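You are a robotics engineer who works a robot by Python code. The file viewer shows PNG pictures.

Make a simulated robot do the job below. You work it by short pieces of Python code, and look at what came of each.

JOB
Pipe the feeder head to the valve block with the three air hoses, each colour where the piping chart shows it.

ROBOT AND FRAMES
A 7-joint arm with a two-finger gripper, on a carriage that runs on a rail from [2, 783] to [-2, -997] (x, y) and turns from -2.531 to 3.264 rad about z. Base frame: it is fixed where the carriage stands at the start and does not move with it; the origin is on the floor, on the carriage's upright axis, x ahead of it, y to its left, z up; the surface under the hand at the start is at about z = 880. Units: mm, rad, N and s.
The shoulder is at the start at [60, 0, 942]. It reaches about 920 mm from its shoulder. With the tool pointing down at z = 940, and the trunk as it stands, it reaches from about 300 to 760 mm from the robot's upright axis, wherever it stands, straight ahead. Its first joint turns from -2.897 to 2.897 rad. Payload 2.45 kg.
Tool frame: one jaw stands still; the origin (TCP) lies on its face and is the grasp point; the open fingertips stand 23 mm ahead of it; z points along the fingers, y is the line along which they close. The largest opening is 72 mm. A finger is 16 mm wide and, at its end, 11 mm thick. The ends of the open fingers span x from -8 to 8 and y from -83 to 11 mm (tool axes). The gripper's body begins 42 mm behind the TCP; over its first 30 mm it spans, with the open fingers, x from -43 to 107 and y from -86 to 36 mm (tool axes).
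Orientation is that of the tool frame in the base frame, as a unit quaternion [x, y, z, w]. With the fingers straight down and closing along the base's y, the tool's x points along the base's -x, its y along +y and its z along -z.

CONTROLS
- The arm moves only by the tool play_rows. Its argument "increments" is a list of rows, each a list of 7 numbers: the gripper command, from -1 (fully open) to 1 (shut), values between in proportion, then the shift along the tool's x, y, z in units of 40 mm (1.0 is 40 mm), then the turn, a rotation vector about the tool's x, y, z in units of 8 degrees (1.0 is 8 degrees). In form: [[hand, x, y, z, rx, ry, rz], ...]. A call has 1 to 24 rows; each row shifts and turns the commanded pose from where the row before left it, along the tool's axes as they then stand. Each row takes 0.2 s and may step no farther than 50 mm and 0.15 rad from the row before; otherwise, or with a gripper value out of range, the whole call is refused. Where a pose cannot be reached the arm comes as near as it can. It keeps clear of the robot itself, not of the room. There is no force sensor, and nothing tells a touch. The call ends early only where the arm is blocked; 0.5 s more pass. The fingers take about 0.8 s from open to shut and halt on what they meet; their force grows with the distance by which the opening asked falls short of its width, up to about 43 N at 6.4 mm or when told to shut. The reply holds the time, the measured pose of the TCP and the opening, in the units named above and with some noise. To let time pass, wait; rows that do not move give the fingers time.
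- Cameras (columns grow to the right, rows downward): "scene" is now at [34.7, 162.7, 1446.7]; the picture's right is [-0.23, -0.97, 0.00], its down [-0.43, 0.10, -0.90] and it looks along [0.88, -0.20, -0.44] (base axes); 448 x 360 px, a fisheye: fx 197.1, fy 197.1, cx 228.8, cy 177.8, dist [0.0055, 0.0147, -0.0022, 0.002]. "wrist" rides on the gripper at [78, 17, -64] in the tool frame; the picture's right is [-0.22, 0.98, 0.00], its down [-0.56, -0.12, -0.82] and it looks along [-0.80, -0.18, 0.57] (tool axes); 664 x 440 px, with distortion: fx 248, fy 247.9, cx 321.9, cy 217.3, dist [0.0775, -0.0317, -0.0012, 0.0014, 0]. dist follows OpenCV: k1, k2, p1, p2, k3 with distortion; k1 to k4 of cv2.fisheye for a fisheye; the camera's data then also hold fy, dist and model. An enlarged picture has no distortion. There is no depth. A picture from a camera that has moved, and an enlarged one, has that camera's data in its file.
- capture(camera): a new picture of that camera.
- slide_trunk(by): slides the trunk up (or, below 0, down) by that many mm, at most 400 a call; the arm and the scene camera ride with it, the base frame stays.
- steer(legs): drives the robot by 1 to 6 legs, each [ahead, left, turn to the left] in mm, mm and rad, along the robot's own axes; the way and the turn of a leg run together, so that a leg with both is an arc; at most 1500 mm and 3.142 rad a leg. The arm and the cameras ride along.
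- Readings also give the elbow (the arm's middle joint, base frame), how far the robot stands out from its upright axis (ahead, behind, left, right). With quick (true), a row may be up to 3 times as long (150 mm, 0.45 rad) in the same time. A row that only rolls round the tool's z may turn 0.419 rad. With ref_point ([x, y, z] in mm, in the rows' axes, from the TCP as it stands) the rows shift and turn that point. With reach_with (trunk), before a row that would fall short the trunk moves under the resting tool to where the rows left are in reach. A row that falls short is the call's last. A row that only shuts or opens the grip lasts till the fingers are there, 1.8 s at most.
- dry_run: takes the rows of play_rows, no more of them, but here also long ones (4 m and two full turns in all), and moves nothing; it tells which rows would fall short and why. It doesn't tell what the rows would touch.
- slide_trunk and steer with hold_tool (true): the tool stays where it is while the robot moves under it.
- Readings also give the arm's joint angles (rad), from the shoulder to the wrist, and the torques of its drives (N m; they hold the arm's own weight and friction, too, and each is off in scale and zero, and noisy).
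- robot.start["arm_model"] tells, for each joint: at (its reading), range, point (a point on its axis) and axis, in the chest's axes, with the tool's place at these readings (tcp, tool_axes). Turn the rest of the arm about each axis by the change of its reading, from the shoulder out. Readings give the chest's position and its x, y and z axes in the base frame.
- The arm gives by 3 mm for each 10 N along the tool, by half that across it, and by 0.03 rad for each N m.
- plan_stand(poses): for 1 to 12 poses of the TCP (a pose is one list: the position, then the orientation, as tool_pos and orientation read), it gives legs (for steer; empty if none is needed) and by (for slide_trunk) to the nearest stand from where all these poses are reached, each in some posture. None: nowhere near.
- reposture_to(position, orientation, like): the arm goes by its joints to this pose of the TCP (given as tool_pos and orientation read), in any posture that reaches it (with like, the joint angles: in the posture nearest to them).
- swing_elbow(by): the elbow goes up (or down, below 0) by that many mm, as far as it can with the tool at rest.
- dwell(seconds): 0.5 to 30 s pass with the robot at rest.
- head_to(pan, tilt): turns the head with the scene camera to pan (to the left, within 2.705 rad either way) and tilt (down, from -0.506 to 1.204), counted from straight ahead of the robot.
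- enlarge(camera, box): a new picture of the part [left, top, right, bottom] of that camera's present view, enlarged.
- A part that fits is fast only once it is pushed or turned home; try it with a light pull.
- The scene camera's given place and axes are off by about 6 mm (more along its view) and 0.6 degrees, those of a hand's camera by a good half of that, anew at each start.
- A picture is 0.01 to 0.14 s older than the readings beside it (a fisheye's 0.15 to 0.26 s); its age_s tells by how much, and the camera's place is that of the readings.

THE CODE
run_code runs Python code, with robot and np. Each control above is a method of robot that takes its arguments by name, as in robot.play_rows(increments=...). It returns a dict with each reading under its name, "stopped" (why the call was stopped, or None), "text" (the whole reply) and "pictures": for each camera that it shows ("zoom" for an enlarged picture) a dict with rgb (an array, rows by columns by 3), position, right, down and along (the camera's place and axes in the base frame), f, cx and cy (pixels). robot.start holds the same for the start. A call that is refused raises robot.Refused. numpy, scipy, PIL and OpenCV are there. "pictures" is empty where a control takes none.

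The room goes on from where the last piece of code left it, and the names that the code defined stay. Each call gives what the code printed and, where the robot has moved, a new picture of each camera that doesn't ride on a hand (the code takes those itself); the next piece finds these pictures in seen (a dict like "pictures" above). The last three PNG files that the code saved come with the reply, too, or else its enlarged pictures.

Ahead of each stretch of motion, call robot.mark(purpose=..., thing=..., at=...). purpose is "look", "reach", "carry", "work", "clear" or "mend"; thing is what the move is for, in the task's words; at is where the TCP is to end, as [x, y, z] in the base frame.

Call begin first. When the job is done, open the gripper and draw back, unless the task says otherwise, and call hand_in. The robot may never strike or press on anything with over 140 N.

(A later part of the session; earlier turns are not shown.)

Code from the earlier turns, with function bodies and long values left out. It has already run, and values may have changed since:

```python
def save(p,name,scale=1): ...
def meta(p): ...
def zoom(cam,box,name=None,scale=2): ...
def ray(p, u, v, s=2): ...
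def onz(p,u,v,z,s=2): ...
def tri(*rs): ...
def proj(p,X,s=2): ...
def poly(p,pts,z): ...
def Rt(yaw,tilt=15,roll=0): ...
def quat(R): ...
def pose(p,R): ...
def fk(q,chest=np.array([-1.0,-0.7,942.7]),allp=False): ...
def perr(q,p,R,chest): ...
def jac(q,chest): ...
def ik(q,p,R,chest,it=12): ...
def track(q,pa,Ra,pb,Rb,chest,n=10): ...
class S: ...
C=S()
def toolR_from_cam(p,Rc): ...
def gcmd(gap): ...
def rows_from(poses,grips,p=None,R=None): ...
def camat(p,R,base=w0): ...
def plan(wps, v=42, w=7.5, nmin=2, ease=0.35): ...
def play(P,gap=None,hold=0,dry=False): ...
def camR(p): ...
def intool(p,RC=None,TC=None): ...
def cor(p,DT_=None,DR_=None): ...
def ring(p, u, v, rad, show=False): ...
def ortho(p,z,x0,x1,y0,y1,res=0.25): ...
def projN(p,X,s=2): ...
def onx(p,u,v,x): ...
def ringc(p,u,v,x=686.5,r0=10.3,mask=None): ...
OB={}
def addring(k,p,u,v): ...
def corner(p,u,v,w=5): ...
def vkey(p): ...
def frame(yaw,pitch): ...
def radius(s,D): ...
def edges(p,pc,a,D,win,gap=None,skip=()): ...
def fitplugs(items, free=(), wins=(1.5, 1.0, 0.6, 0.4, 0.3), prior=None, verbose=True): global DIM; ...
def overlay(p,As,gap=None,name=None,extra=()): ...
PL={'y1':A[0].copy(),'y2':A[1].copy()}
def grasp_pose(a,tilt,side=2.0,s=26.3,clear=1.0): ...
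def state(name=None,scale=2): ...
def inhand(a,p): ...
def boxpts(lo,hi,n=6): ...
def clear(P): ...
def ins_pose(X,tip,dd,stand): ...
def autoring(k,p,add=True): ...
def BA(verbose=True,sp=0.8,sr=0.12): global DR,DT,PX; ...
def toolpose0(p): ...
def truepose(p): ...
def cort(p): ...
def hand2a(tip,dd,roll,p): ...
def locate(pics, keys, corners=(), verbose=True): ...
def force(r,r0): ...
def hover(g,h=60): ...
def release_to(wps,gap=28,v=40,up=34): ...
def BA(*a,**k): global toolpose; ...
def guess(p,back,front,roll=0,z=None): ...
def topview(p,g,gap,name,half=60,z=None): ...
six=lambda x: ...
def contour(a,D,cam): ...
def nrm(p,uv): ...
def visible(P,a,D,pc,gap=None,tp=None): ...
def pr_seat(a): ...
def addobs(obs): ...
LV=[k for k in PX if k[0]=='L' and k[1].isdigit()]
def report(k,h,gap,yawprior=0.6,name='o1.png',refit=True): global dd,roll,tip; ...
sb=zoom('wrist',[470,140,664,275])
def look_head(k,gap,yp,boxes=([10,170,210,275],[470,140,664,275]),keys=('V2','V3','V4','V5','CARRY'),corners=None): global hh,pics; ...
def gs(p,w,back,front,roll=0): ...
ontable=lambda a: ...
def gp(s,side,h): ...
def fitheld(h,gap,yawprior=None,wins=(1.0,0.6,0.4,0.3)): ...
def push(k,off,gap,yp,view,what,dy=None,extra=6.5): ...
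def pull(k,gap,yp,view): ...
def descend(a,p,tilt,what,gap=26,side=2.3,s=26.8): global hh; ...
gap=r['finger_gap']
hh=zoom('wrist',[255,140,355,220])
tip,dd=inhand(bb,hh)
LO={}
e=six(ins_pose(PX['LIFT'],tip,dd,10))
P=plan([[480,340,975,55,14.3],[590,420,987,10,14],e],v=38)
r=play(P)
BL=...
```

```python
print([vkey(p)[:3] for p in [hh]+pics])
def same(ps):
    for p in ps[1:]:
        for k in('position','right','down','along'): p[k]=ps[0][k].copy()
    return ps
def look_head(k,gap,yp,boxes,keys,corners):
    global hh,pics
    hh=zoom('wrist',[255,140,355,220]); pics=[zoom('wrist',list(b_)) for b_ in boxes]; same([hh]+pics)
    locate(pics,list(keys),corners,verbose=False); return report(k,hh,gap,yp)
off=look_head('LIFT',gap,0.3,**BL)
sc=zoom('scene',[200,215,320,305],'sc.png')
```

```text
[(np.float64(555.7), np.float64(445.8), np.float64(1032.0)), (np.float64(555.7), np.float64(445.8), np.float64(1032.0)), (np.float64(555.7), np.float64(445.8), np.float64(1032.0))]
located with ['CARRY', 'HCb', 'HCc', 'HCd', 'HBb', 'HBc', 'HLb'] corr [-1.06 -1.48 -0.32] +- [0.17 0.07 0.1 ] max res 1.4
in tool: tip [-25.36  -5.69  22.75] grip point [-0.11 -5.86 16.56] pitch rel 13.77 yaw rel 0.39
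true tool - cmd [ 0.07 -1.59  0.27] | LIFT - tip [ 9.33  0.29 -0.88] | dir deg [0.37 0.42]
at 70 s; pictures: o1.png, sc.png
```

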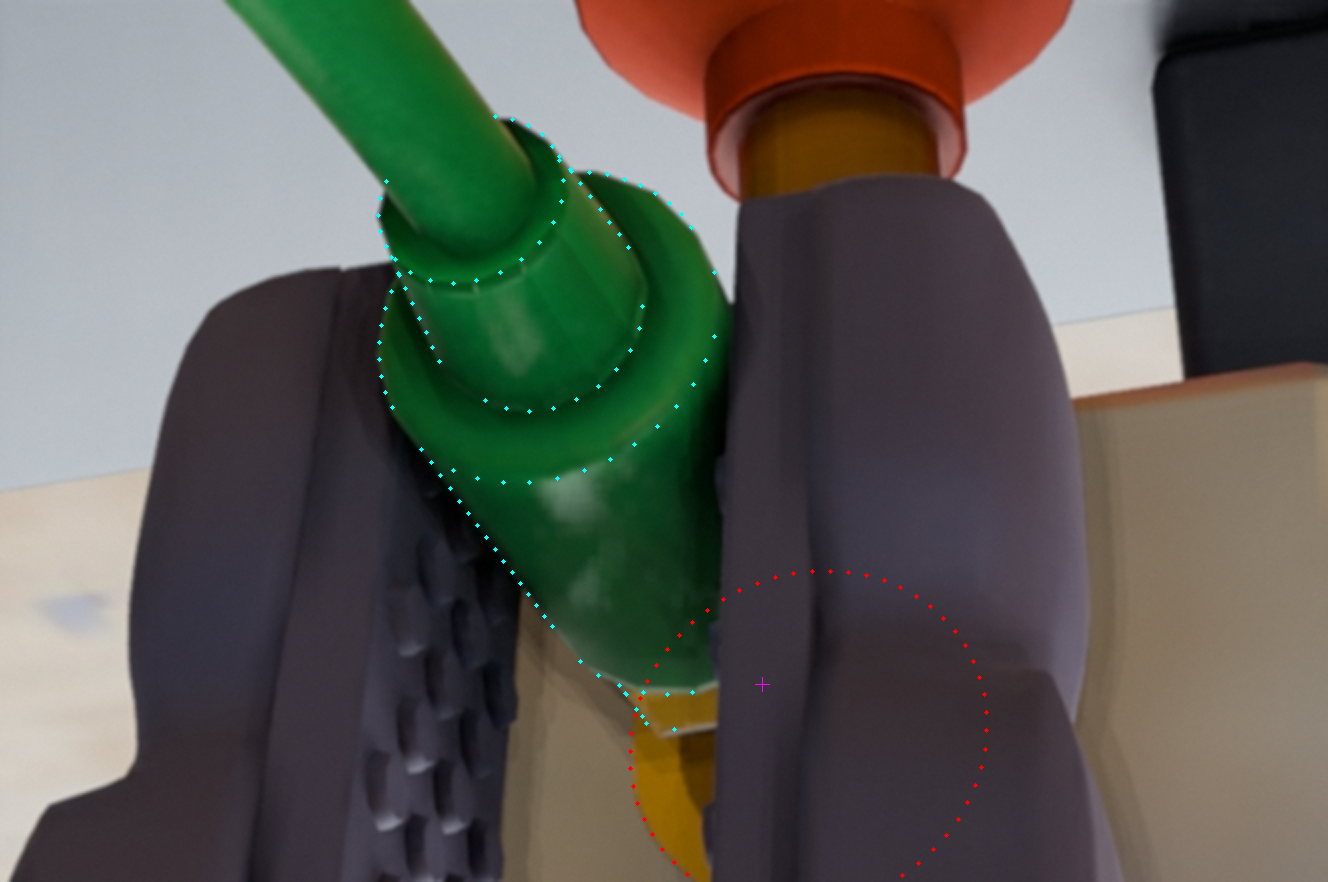

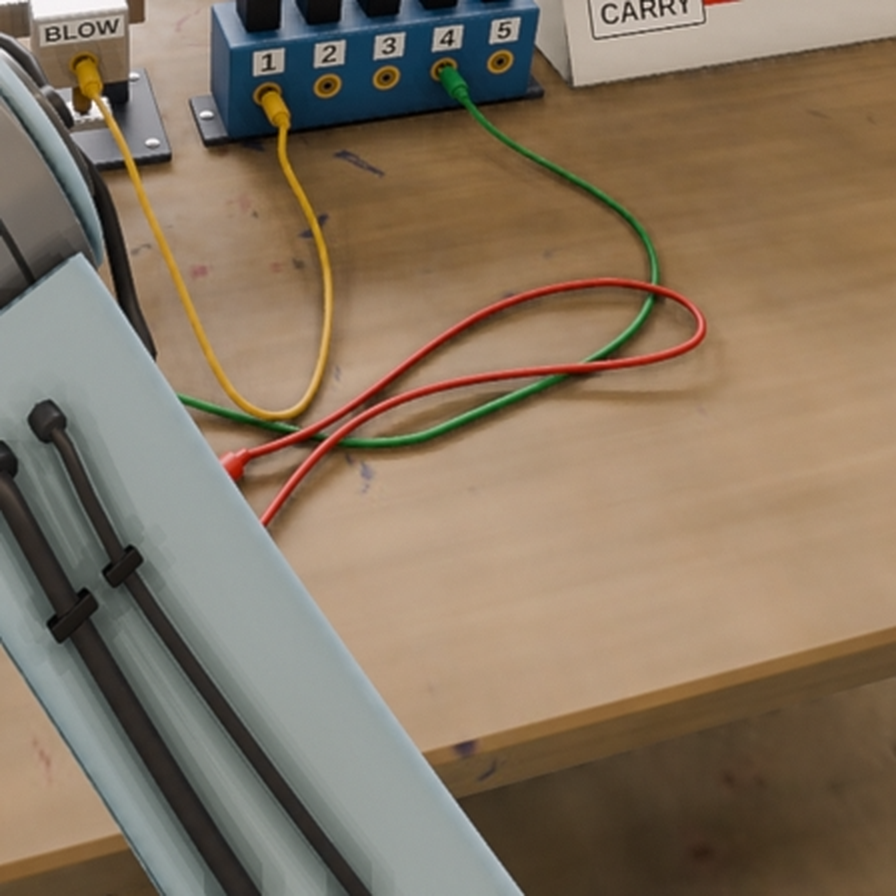

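```python
E0=-(truepose(hh)[0]-C.p)[0]; off2=off.copy(); off2[2]=-0.7
BL['boxes']=([0,195,205,305],[280,185,400,285])
o,F=push('LIFT',off2,gap,0.3,BL,'push green plug into LIFT',dy=0.3,extra=6.8)
if o[0]<-8.3: o,F=pull('LIFT',gap,0.3,BL)
sc=zoom('scene',[170,225,270,305],'sc.png')
```

```text
9 rows t 72.1 pos [666.1, 428.5, 988.9] err [-4.89 -0.85  1.2 ] roterr(deg) [ 0.25  0.27 -0.41] gap 12.3 q [-0.672, 0.843, -0.38, 0.949, -0.197, 1.388, -0.002] chest [-1.9, 110.2, 942.2]
force [16.51  2.84  0.72]
located with ['CARRY', 'HCa', 'HCb', 'HCc', 'HCd', 'HBb', 'HBc', 'HLb', 'HLc'] corr [-1.51 -0.81 -0.41] +- [0.14 0.07 0.08] max res 2.3
in tool: tip [-25.17  -5.72  22.59] grip point [ 0.07 -5.83 16.37] pitch rel 13.84 yaw rel 0.25
true tool - cmd [-6.1  -1.38  0.43] | LIFT - tip [-9.19 -0.06 -0.09] | dir deg [-0.08 -0.33]
3 rows t 73.1 pos [665.7, 428.1, 988.5] err [ 3.08 -1.25  0.8 ] roterr(deg) [ 0.3  -0.66  0.17] gap 12.3 q [-0.681, 0.822, -0.379, 0.99, -0.188, 1.339, 0.005] chest [0.6, 110.2, 941.7]
pull force [-9.06 -5.29 -0.84]
located with ['CARRY', 'HCa', 'HCb', 'HCc', 'HCd', 'HBb', 'HLb', 'HLc'] corr [-0.78 -0.37 -0.31] +- [0.14 0.06 0.08] max res 1.7
in tool: tip [-25.28  -5.7   22.67] grip point [-0.03 -5.81 16.48] pitch rel 13.79 yaw rel 0.26
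true tool - cmd [ 1.96 -1.81 -0.23] | LIFT - tip [-9.36  0.03  0.09] | dir deg [0.56 0.75]
at 73 s; pictures: scene, o1.png, sc.png
```

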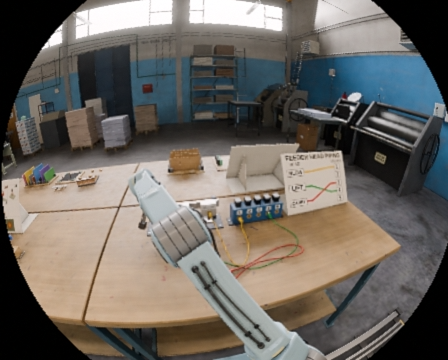

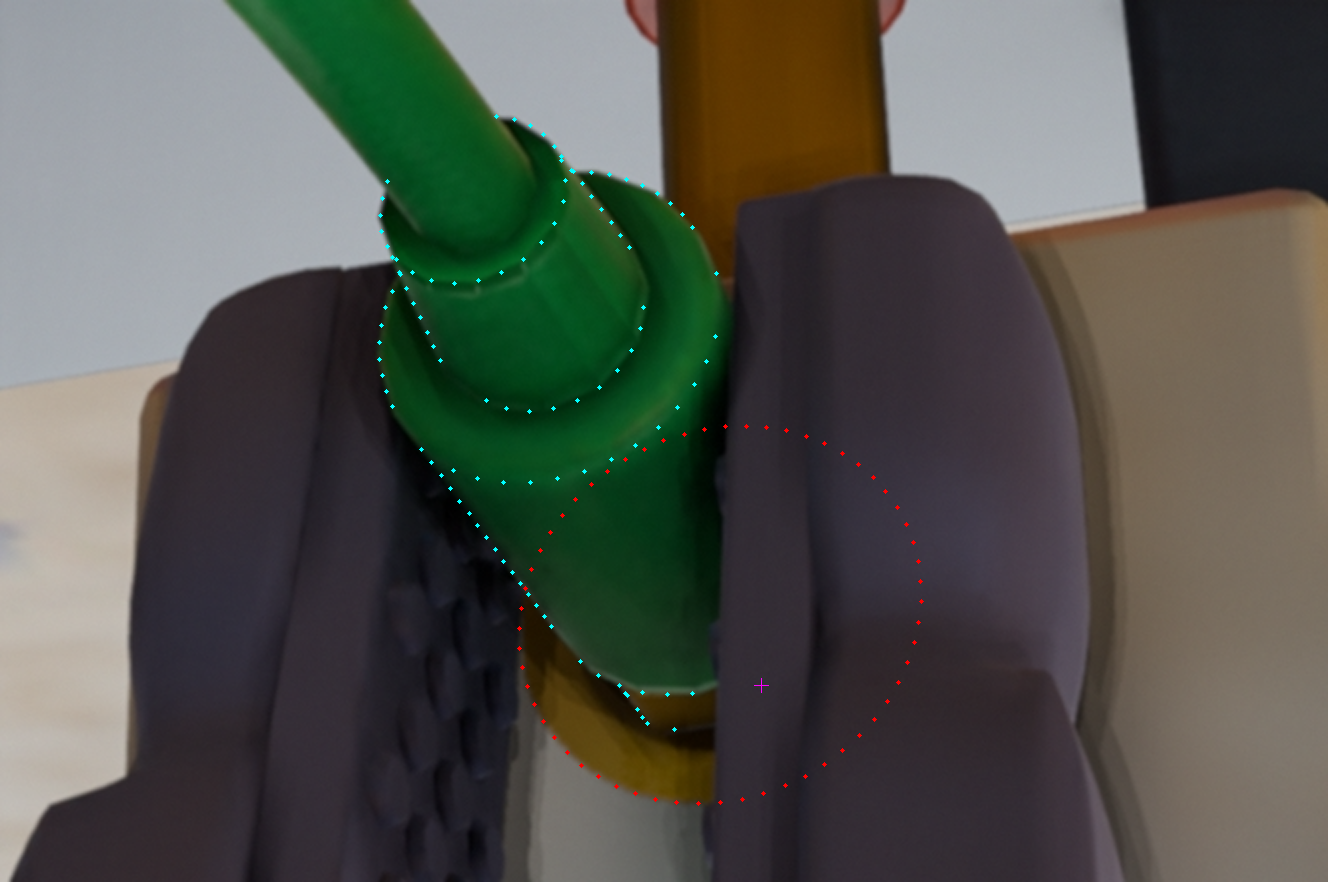

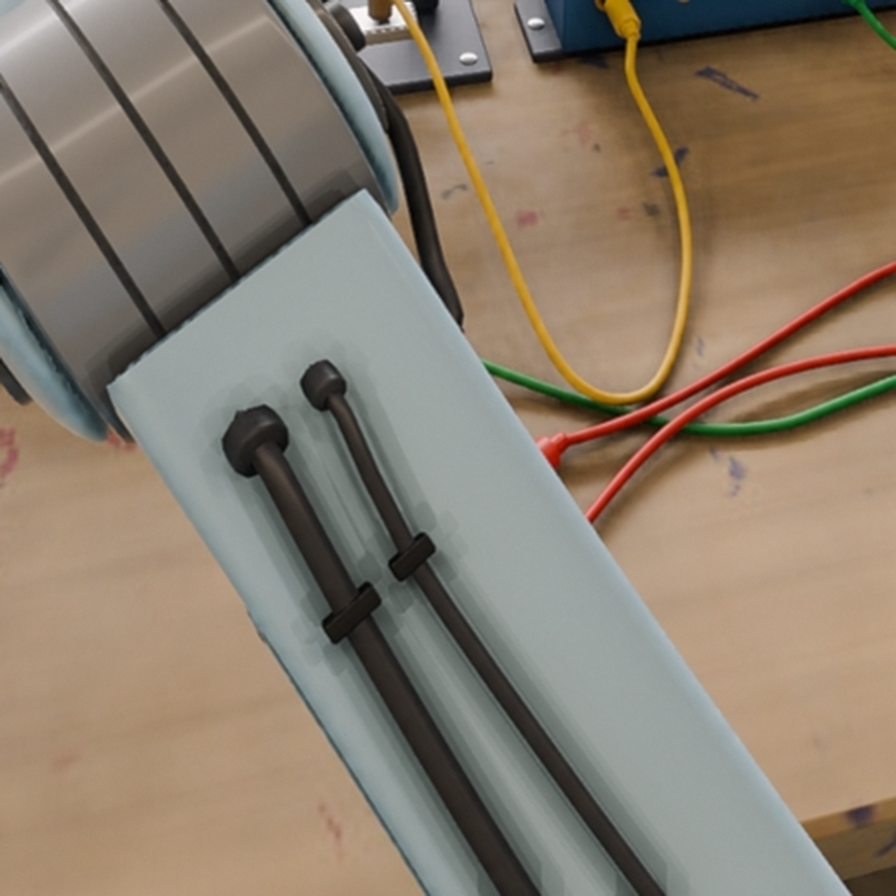

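```python
# scene offset from a stain of known place (seen in the wrist views)
print('stain',onz(sc,652,209,880),PX['Tspot2'])
ofs=PX['Tspot2']-onz(sc,652,209,880); ofs[2]=0
B_=onz(sc,567,441,887)+ofs; F_=onz(sc,543,455,887)+ofs; print(B_,F_,np.degrees(np.arctan2(*(F_-B_)[[1,0]])))
print('r2 hose',onz(sc,590,520,884)+ofs,onz(sc,630,468,886)+ofs,'yellow apex',onz(sc,615,398,900)+ofs,'green',onz(sc,485,366,900)+ofs,onz(sc,740,430,882)+ofs)
a=np.r_[B_+frame(118,0)[0]*44.5,118,0,0]; g=six(grasp_pose(a,15)); H=hover(g,66); print(H)
P=release_to([[540,320,1015,55,14.5],H]); print(clear(P),play(P,gap=26,dry=True),len(P))
q=np.array(C.r['joint angles']); ch=np.array(C.r['chest position'])
for x in P: q,e_=ik(q,x[:3],Rt(*x[3:]),ch)
print(q)
```

```text
stain [571.82  86.22 880.  ] [567.97  83.2  880.88]
[443.84 159.54 887.  ] [439.71 170.99 887.  ] 109.84968445316443
r2 hose [409.19 158.72 884.  ] [426.42 136.86 886.  ] yellow apex [449.63 137.1  900.  ] green [477.93 187.94 900.  ] [435.93  84.58 882.  ]
[437.67 151.98 969.04 118.    15.     0.  ]
{'valve': 154, 'coils': 168, 'head': 23, 'chart': 279, 'table': 102} ('every row is in reach', 22) 22
[ 0.08  0.23  0.1   2.06 -0.07  1.16 -2.52]
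at 73 s; pictures: scene
```

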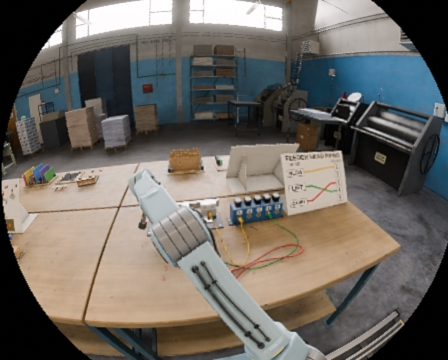

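```python
robot.mark(purpose='clear',thing='green plug in LIFT',at=[float(x) for x in P[4][:3]])
r=play(P[:2],gap=26)
robot.mark(purpose='reach',thing='red hose, first plug',at=[float(x) for x in g[:3]])
r=play(P[2:],gap=26)
w19=state('w19.png'); sc=zoom('scene',[150,200,320,310],'sc.png')
```

```text
2 rows t 73.8 pos [665.2, 427.2, 989.5] err [ 1.58 -3.95  1.8 ] roterr(deg) [ 0.47 -0.09 -0.27] gap 25.9 q [-0.679, 0.827, -0.379, 0.979, -0.188, 1.353, 0.007] chest [0.2, 109.8, 941.7]
20 rows t 78.2 pos [438.9, 150.6, 967.8] err [ 1.23 -1.38 -1.24] roterr(deg) [ 0.42 -0.35 -0.15] gap 26.6 q [0.082, 0.234, 0.087, 2.059, -0.051, 1.155, -2.531] chest [0.1, 109.7, 941.5]
cam-derived pos [439.05 150.86 966.57] minus cmd [ 1.38 -1.12 -2.47] rot [ 0.48 -0.32 -0.17]
at 78 s; pictures: scene, w19.png, sc.png
```

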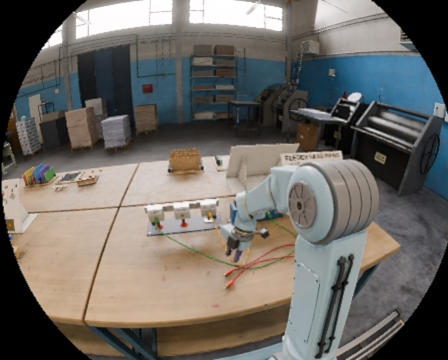

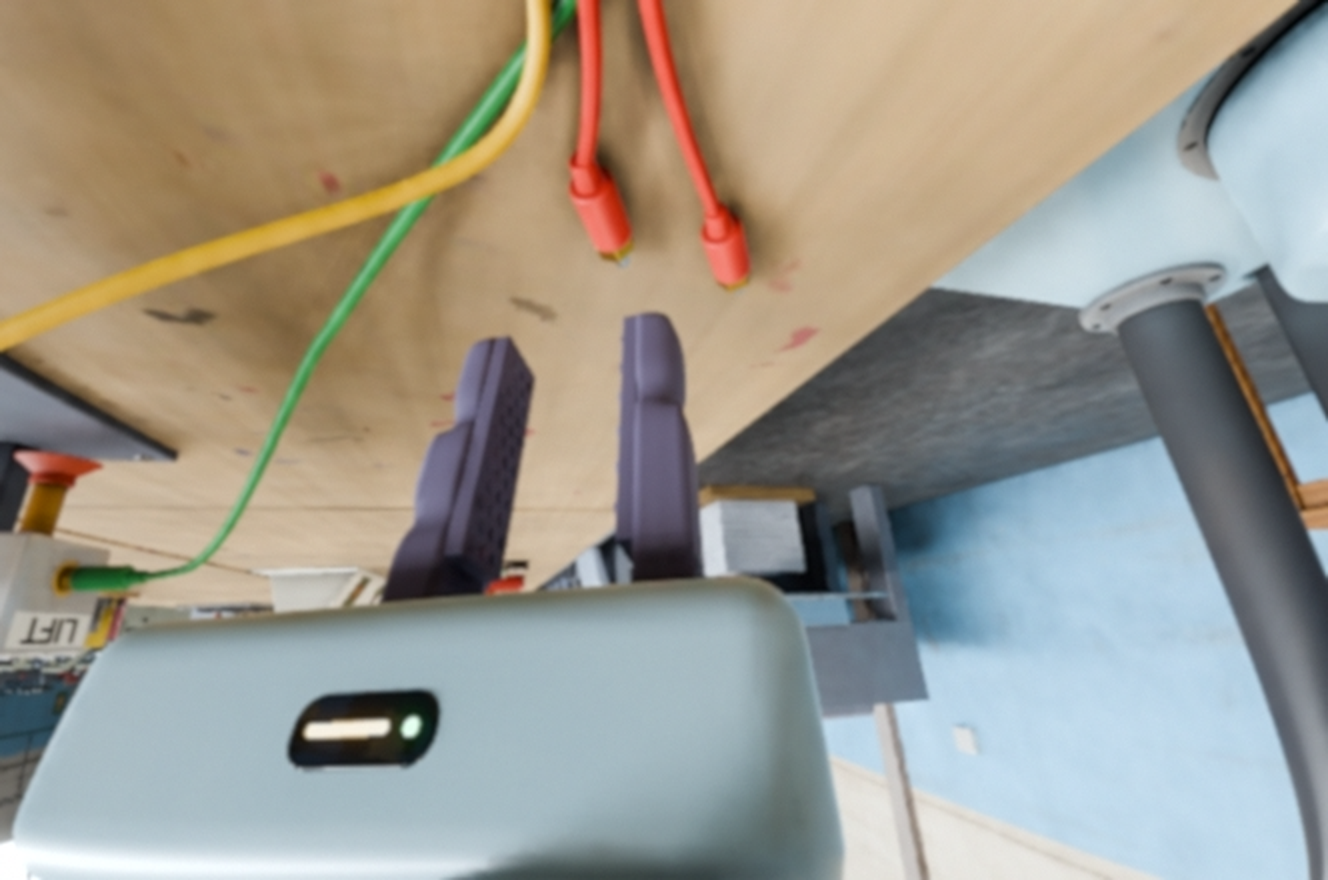

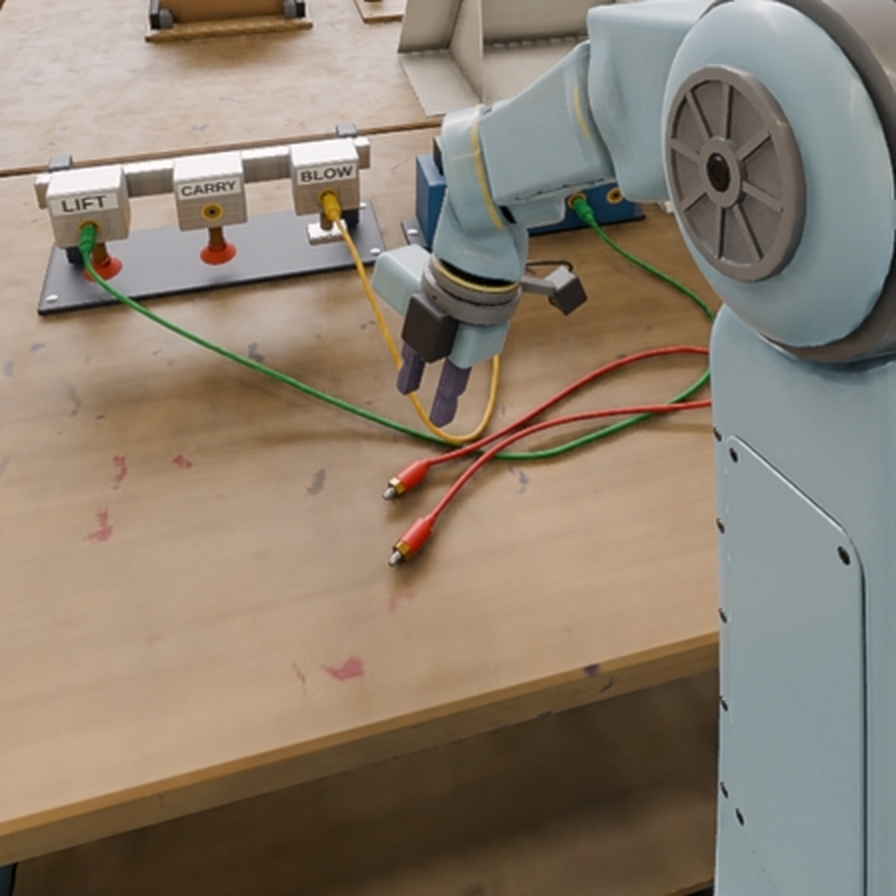

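```python
p19=zoom('wrist',[265,60,400,155]); same([w19,p19])
A=fitplugs([[gs(p19,w19,(583,166),(618,256)),[p19],26],[gs(p19,w19,(714,212),(737,287)),[p19],26]],wins=(2,1.5,1,0.6,0.4,0.3)); overlay(p19,A,26,'o2.png'); PL.update(r1=A[0],r2=A[1])
print('centre z',A[:,2]-25*np.sin(np.radians(A[:,4])))
ofs=A[0][:3]-onz(sc,386,497,887); print(ofs)
cur_=np.array([(343,225),(365,285),(385,335),(412,398),(432,428),(455,441),(480,430),(493,400),(497,360)],float)
dense=np.vstack([np.linspace(cur_[i],cur_[i+1],15) for i in range(len(cur_)-1)])
g=six(grasp_pose(A[0],15)); Rg=Rt(*g[3:])
for uv in [(539,10),(535,80),(500,145),(440,182),(300,230),(150,278),(5,333)]:
    r1_=ray(cor(w19),*uv); best=min(((tri(r1_,(ray(sc,*q)[0]+ofs,ray(sc,*q)[1]))) for q in dense),key=lambda x:x[1][0]); print(uv,best[0],best[1][0].round(1),'in grasp tool frame',Rg.T@(best[0]-g[:3]))
```

```text
[424.28 199.62 887.34 119.83   1.92  19.88] +- [0.07 0.19 0.15 0.09 0.16 0.65] [145]
[375.48 205.09 887.33 126.09   1.26  -8.96] +- [0.15 0.25 0.18 0.08 0.17 0.51] [157]
median res 0.39
centre z [886.51 886.78]
[-3.17 -1.32  0.34]
(539, 10) [461.5  106.35 921.6 ] 0.0 in grasp tool frame [ 61.55   5.11 -33.38]
(535, 80) [461.8  105.82 936.66] 0.0 in grasp tool frame [ 58.24   5.12 -48.09]
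(500, 145) [467.79 153.58 895.69] 0.1 in grasp tool frame [ 31.71 -23.84   1.43]
(440, 182) [481.57 160.82 903.51] 0.1 in grasp tool frame [ 30.24 -39.39  -6.27]
(300, 230) [511.33 169.78 916.66] 0.8 in grasp tool frame [ 33.63 -69.67 -20.79]
(150, 278) [541.17 177.35 930.94] 0.6 in grasp tool frame [ 37.93 -99.32 -36.72]
(5, 333) [566.68 183.45 944.56] 0.6 in grasp tool frame [  41.55 -124.49  -51.79]
at 78 s; pictures: o2.png
```

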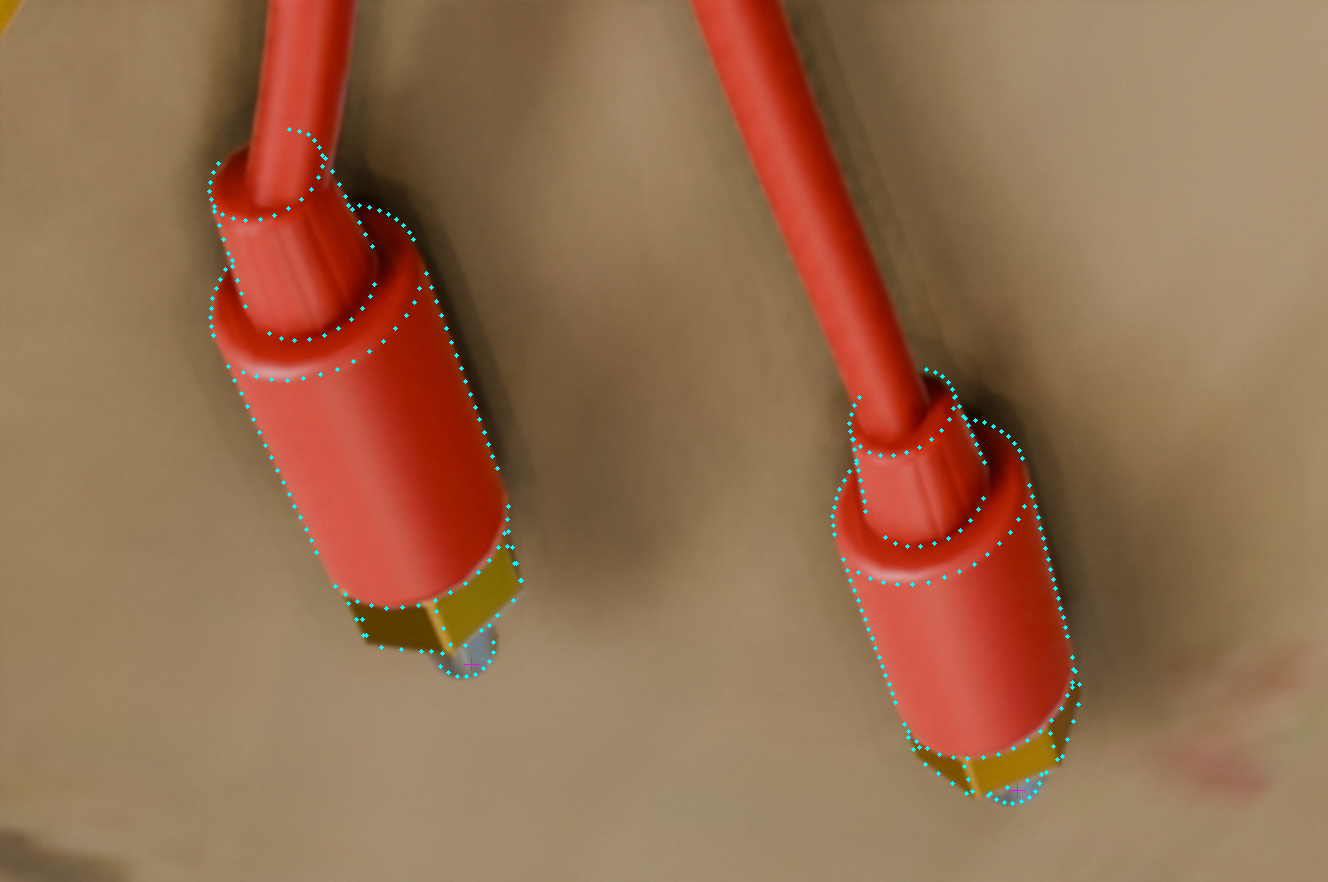

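```python
ZT=881.2
b,(tip,dd)=descend(PL['r1'],p19,16.5,'red hose, first plug',s=27)
ZT=880.0
```

```text
6 rows t 79.6 pos [434.0, 164.4, 905.0] err [ 2.52 -2.94 -1.42] roterr(deg) [ 0.32 -0.33 -0.18] gap 26.6 q [0.073, 0.34, 0.115, 2.143, 0.054, 0.951, -2.532] chest [0.2, 109.8, 941.5]
[422.82 199.   886.63 119.44   0.52  24.1 ] +- [0.09 0.24 0.12 0.13 0.16 0.97] [99]
median res 0.28
in tool: tip [-28.71  -7.66  26.83] grip point [-3.74 -7.59 19.6 ] pitch rel 16.14 yaw rel -0.15
at 80 s; pictures: scene, o1.png
```

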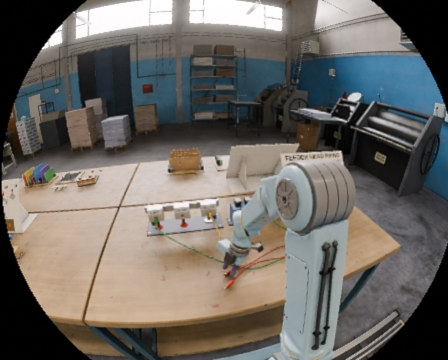

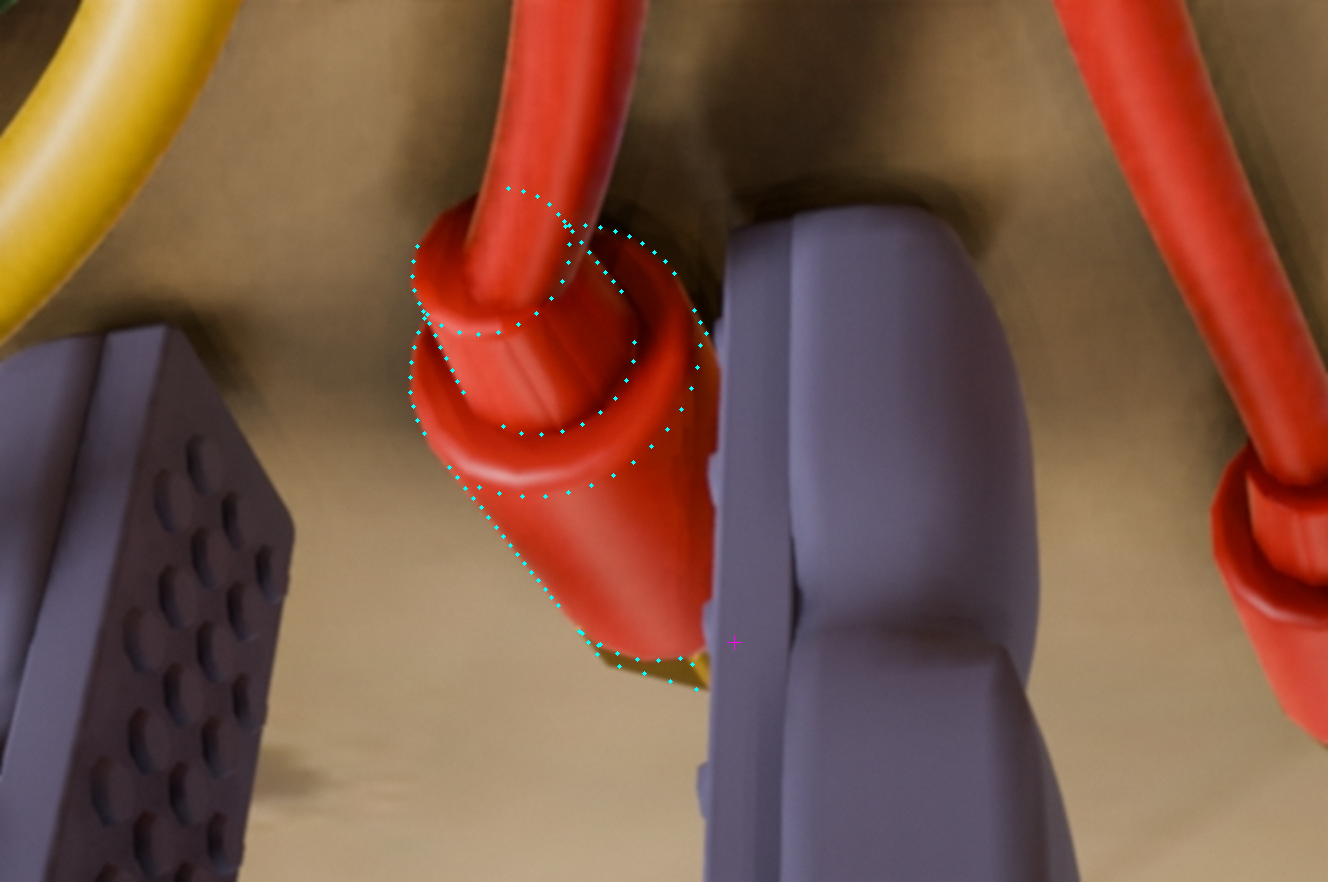

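```python
roll=b[5]; tip[1]=-5.7
r=play(np.array([np.r_[C.p,C.yt]]),gap=0); gap=r['finger_gap']
hh=zoom('wrist',[255,140,355,220]); bb=fitheld(hh,gap,0.4,wins=(1.5,1,0.6,0.4,0.3)); tip,dd=inhand(bb,hh); roll=bb[5]; overlay(hh,[bb],gap,'o2.png')
assert 11<gap<14
e=six(ins_pose(PX['V3'],tip,dd,9.5)); e[:3]+=[0,1.3,0.6]; print(e)
P=plan([[C.p[0]-2,C.p[1]-2,C.p[2]+32,117,16.4],[445,95,966,92,16.2],[510,22,962,50,16.1],[600,-7,950,9,16],e],v=36); print(clear(P),clear([six(ins_pose(PX['V3'],tip,dd,-10))]),play(P,dry=True))
robot.mark(purpose='carry',thing='red hose plug to valve 3',at=[float(x) for x in ins_pose(PX['V3'],tip,dd,-9)[:3]])
r=play(P); rfree=r
w20=state('w20.png'); sc=zoom('scene',[170,200,370,320],'sc.png')
```

```text
1 rows t 80.4 pos [434.1, 164.4, 905.2] err [ 2.62 -2.94 -1.22] roterr(deg) [ 0.32 -0.33 -0.18] gap 12.2 q [0.073, 0.339, 0.115, 2.143, 0.054, 0.951, -2.532] chest [0.2, 109.8, 941.5]
in tool: tip [-28.56  -5.89  26.64] grip point [-3.52 -5.82 19.63] pitch rel 15.64 yaw rel -0.17
[641.28 -10.27 943.53   0.17  15.64   0.  ]
{'valve': 33, 'coils': 30, 'head': 103, 'chart': 80, 'table': 43} {'valve': 27, 'coils': 11, 'head': 103, 'chart': 78, 'table': 74} ('every row is in reach', 19)
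19 rows t 84.6 pos [643.1, -13.2, 942.8] err [ 1.82 -2.93 -0.73] roterr(deg) [ 0.45 -0.11 -0.11] gap 12.2 q [-0.093, 0.625, -0.499, 1.564, 0.271, 0.941, -0.862] chest [0.2, 109.7, 941.8]
cam-derived pos [642.21 -12.29 943.23] minus cmd [ 0.93 -2.02 -0.29] rot [ 0.46 -0.05 -0.11]
at 85 s; pictures: scene, o2.png, w20.png, sc.png
```

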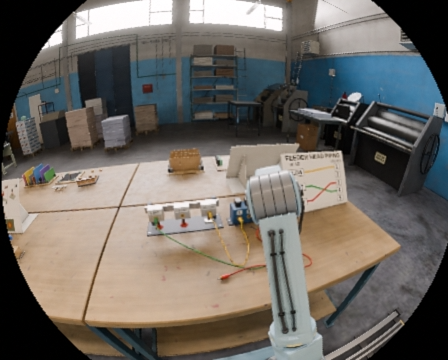

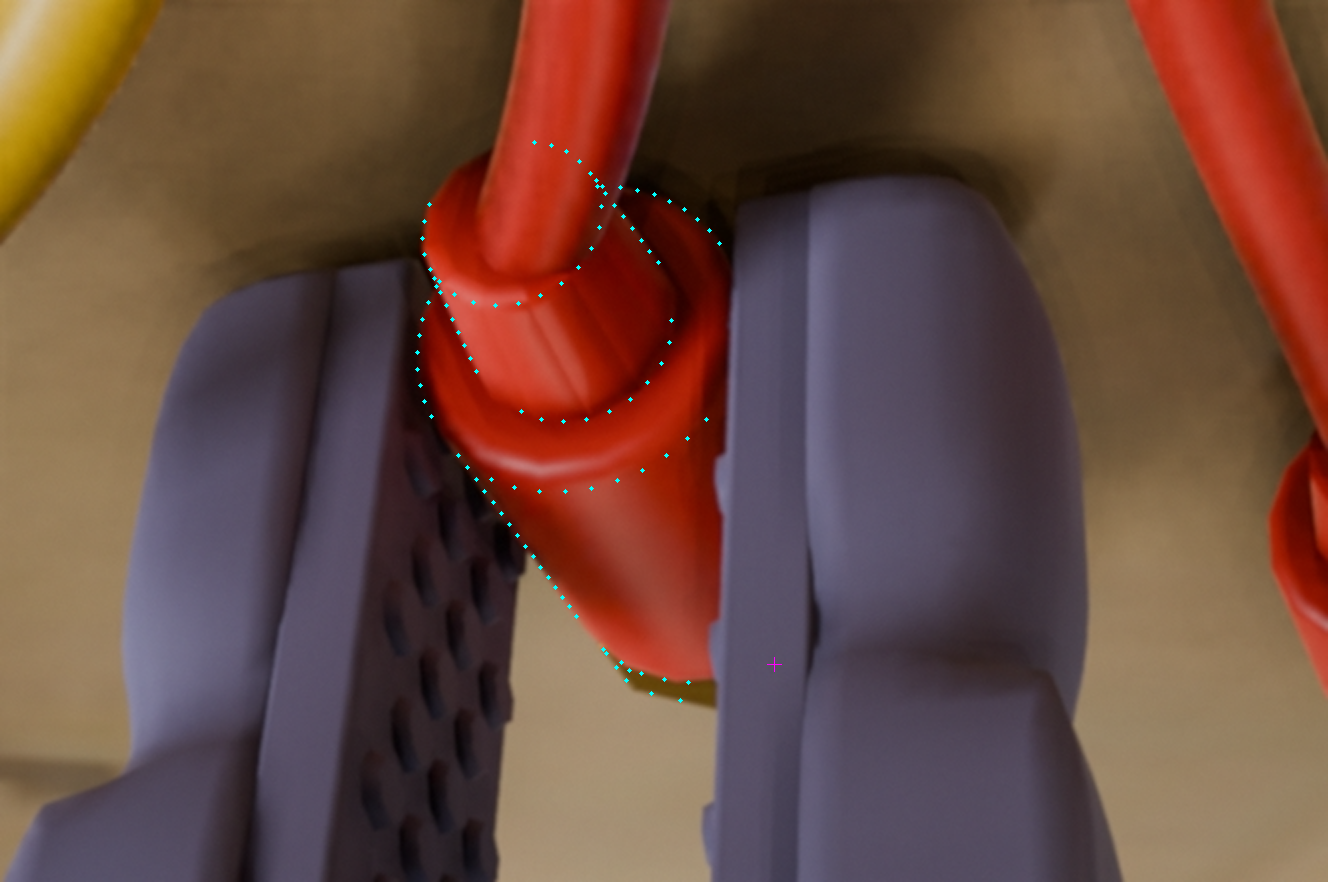

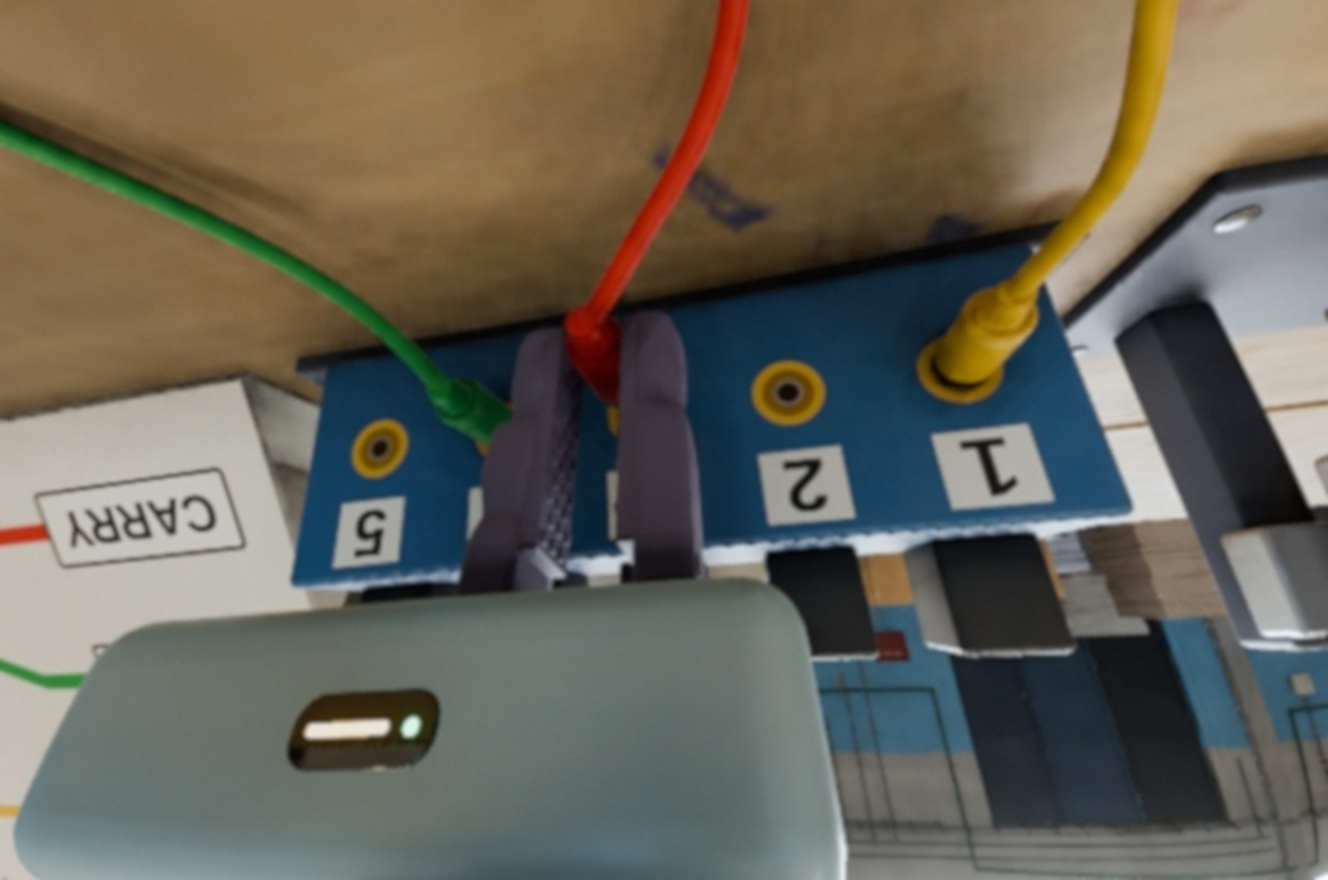

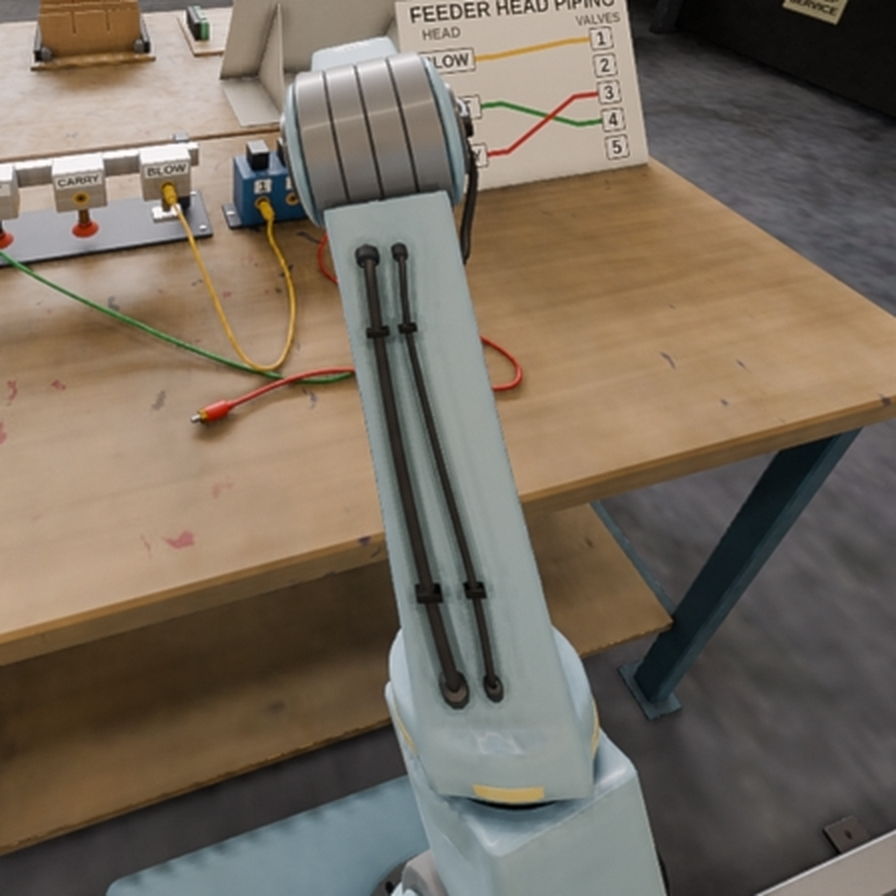

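```python
BV3=dict(boxes=([365,160,575,275],[125,190,250,300]),keys=('V2','V5'),corners=[k for k in LV if k[1] in '125'])
off=look_head('V3',gap,0.3,**BV3)
```

```text
located with ['V2', 'V5', 'L2a', 'L2b', 'L1a', 'L1b', 'L1c', 'L1d', 'L2c', 'L2d', 'L5a', 'L5b', 'L5d'] corr [-0.68 -0.13 -0.77] +- [0.06 0.07 0.08] max res 1.6
in tool: tip [-28.5   -5.65  26.65] grip point [-3.46 -5.81 19.67] pitch rel 15.56 yaw rel 0.34
true tool - cmd [ 0.25 -2.15 -1.07] | V3 - tip [9.27 0.47 0.47] | dir deg [0.5  0.18]
at 85 s; pictures: o1.png
```

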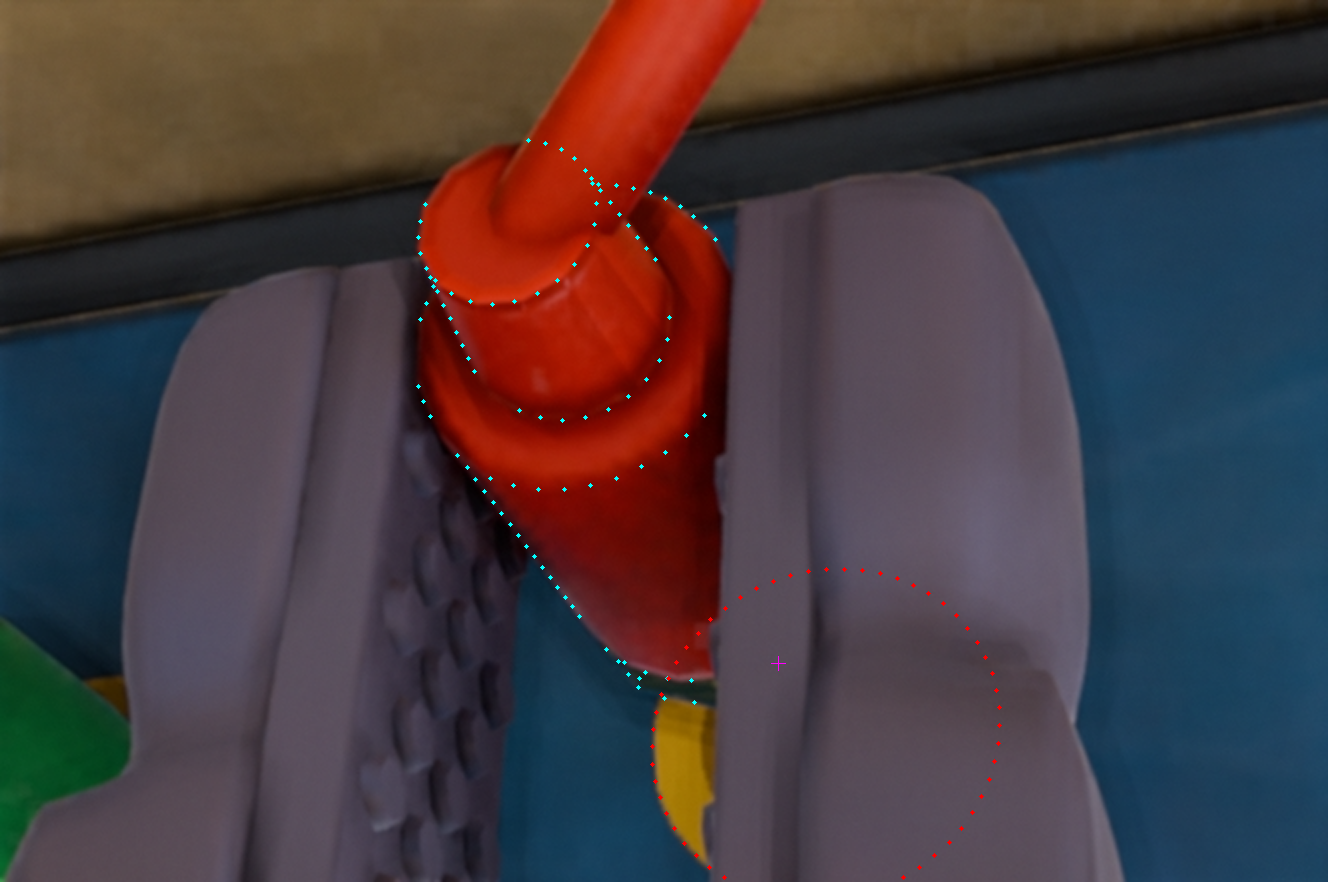

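```python
E0=-(truepose(hh)[0]-C.p)[0]
BV3['boxes']=([365,145,610,275],[95,180,245,300])
o,F=push('V3',off,gap,0.3,BV3,'push red plug into valve 3',dy=0.3,extra=6.5)
if o[0]<-8.3: o,F=pull('V3',gap,0.3,BV3)
sc=zoom('scene',[205,245,265,295],'sc.png')
```

```text
9 rows t 86.7 pos [660.7, -12.8, 944.0] err [-5.36 -2.83  0.  ] roterr(deg) [ 0.71  0.46 -0.3 ] gap 12.2 q [-0.084, 0.674, -0.496, 1.471, 0.244, 1.007, -0.845] chest [-1.5, 110.3, 942.7]
force [19.22 -1.38 -0.33]
located with ['V2', 'V5', 'L2a', 'L2b', 'L1a', 'L1b', 'L1c', 'L1d', 'L2c', 'L2d', 'L5a', 'L5b', 'L5d'] corr [-0.08  0.12 -0.12] +- [0.05 0.05 0.04] max res 1.7
in tool: tip [-28.49  -5.64  26.52] grip point [-3.43 -5.78 19.6 ] pitch rel 15.45 yaw rel 0.31
true tool - cmd [-6.15 -1.75 -0.51] | V3 - tip [-8.85 -0.12 -0.3 ] | dir deg [ 0.19 -0.31]
3 rows t 87.5 pos [659.4, -13.0, 943.6] err [ 1.94 -3.03 -0.4 ] roterr(deg) [ 0.34 -0.69 -0.12] gap 12.2 q [-0.086, 0.66, -0.492, 1.497, 0.264, 0.965, -0.845] chest [1.3, 109.8, 941.8]
pull force [-7.84  1.7  -1.29]
located with ['V2', 'V5', 'L2a', 'L2b', 'L1a', 'L1b', 'L1c', 'L1d', 'L2c', 'L2d', 'L5a', 'L5b', 'L5d'] corr [-0.33 -0.93  0.25] +- [0.05 0.05 0.05] max res 1.7
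in tool: tip [-28.49  -5.65  26.46] grip point [-3.42 -5.78 19.55] pitch rel 15.4 yaw rel 0.29
true tool - cmd [ 2.04 -1.7  -1.19] | V3 - tip [-8.8  -0.14 -0.44] | dir deg [0.3  0.94]
at 88 s; pictures: scene, o1.png, sc.png
```

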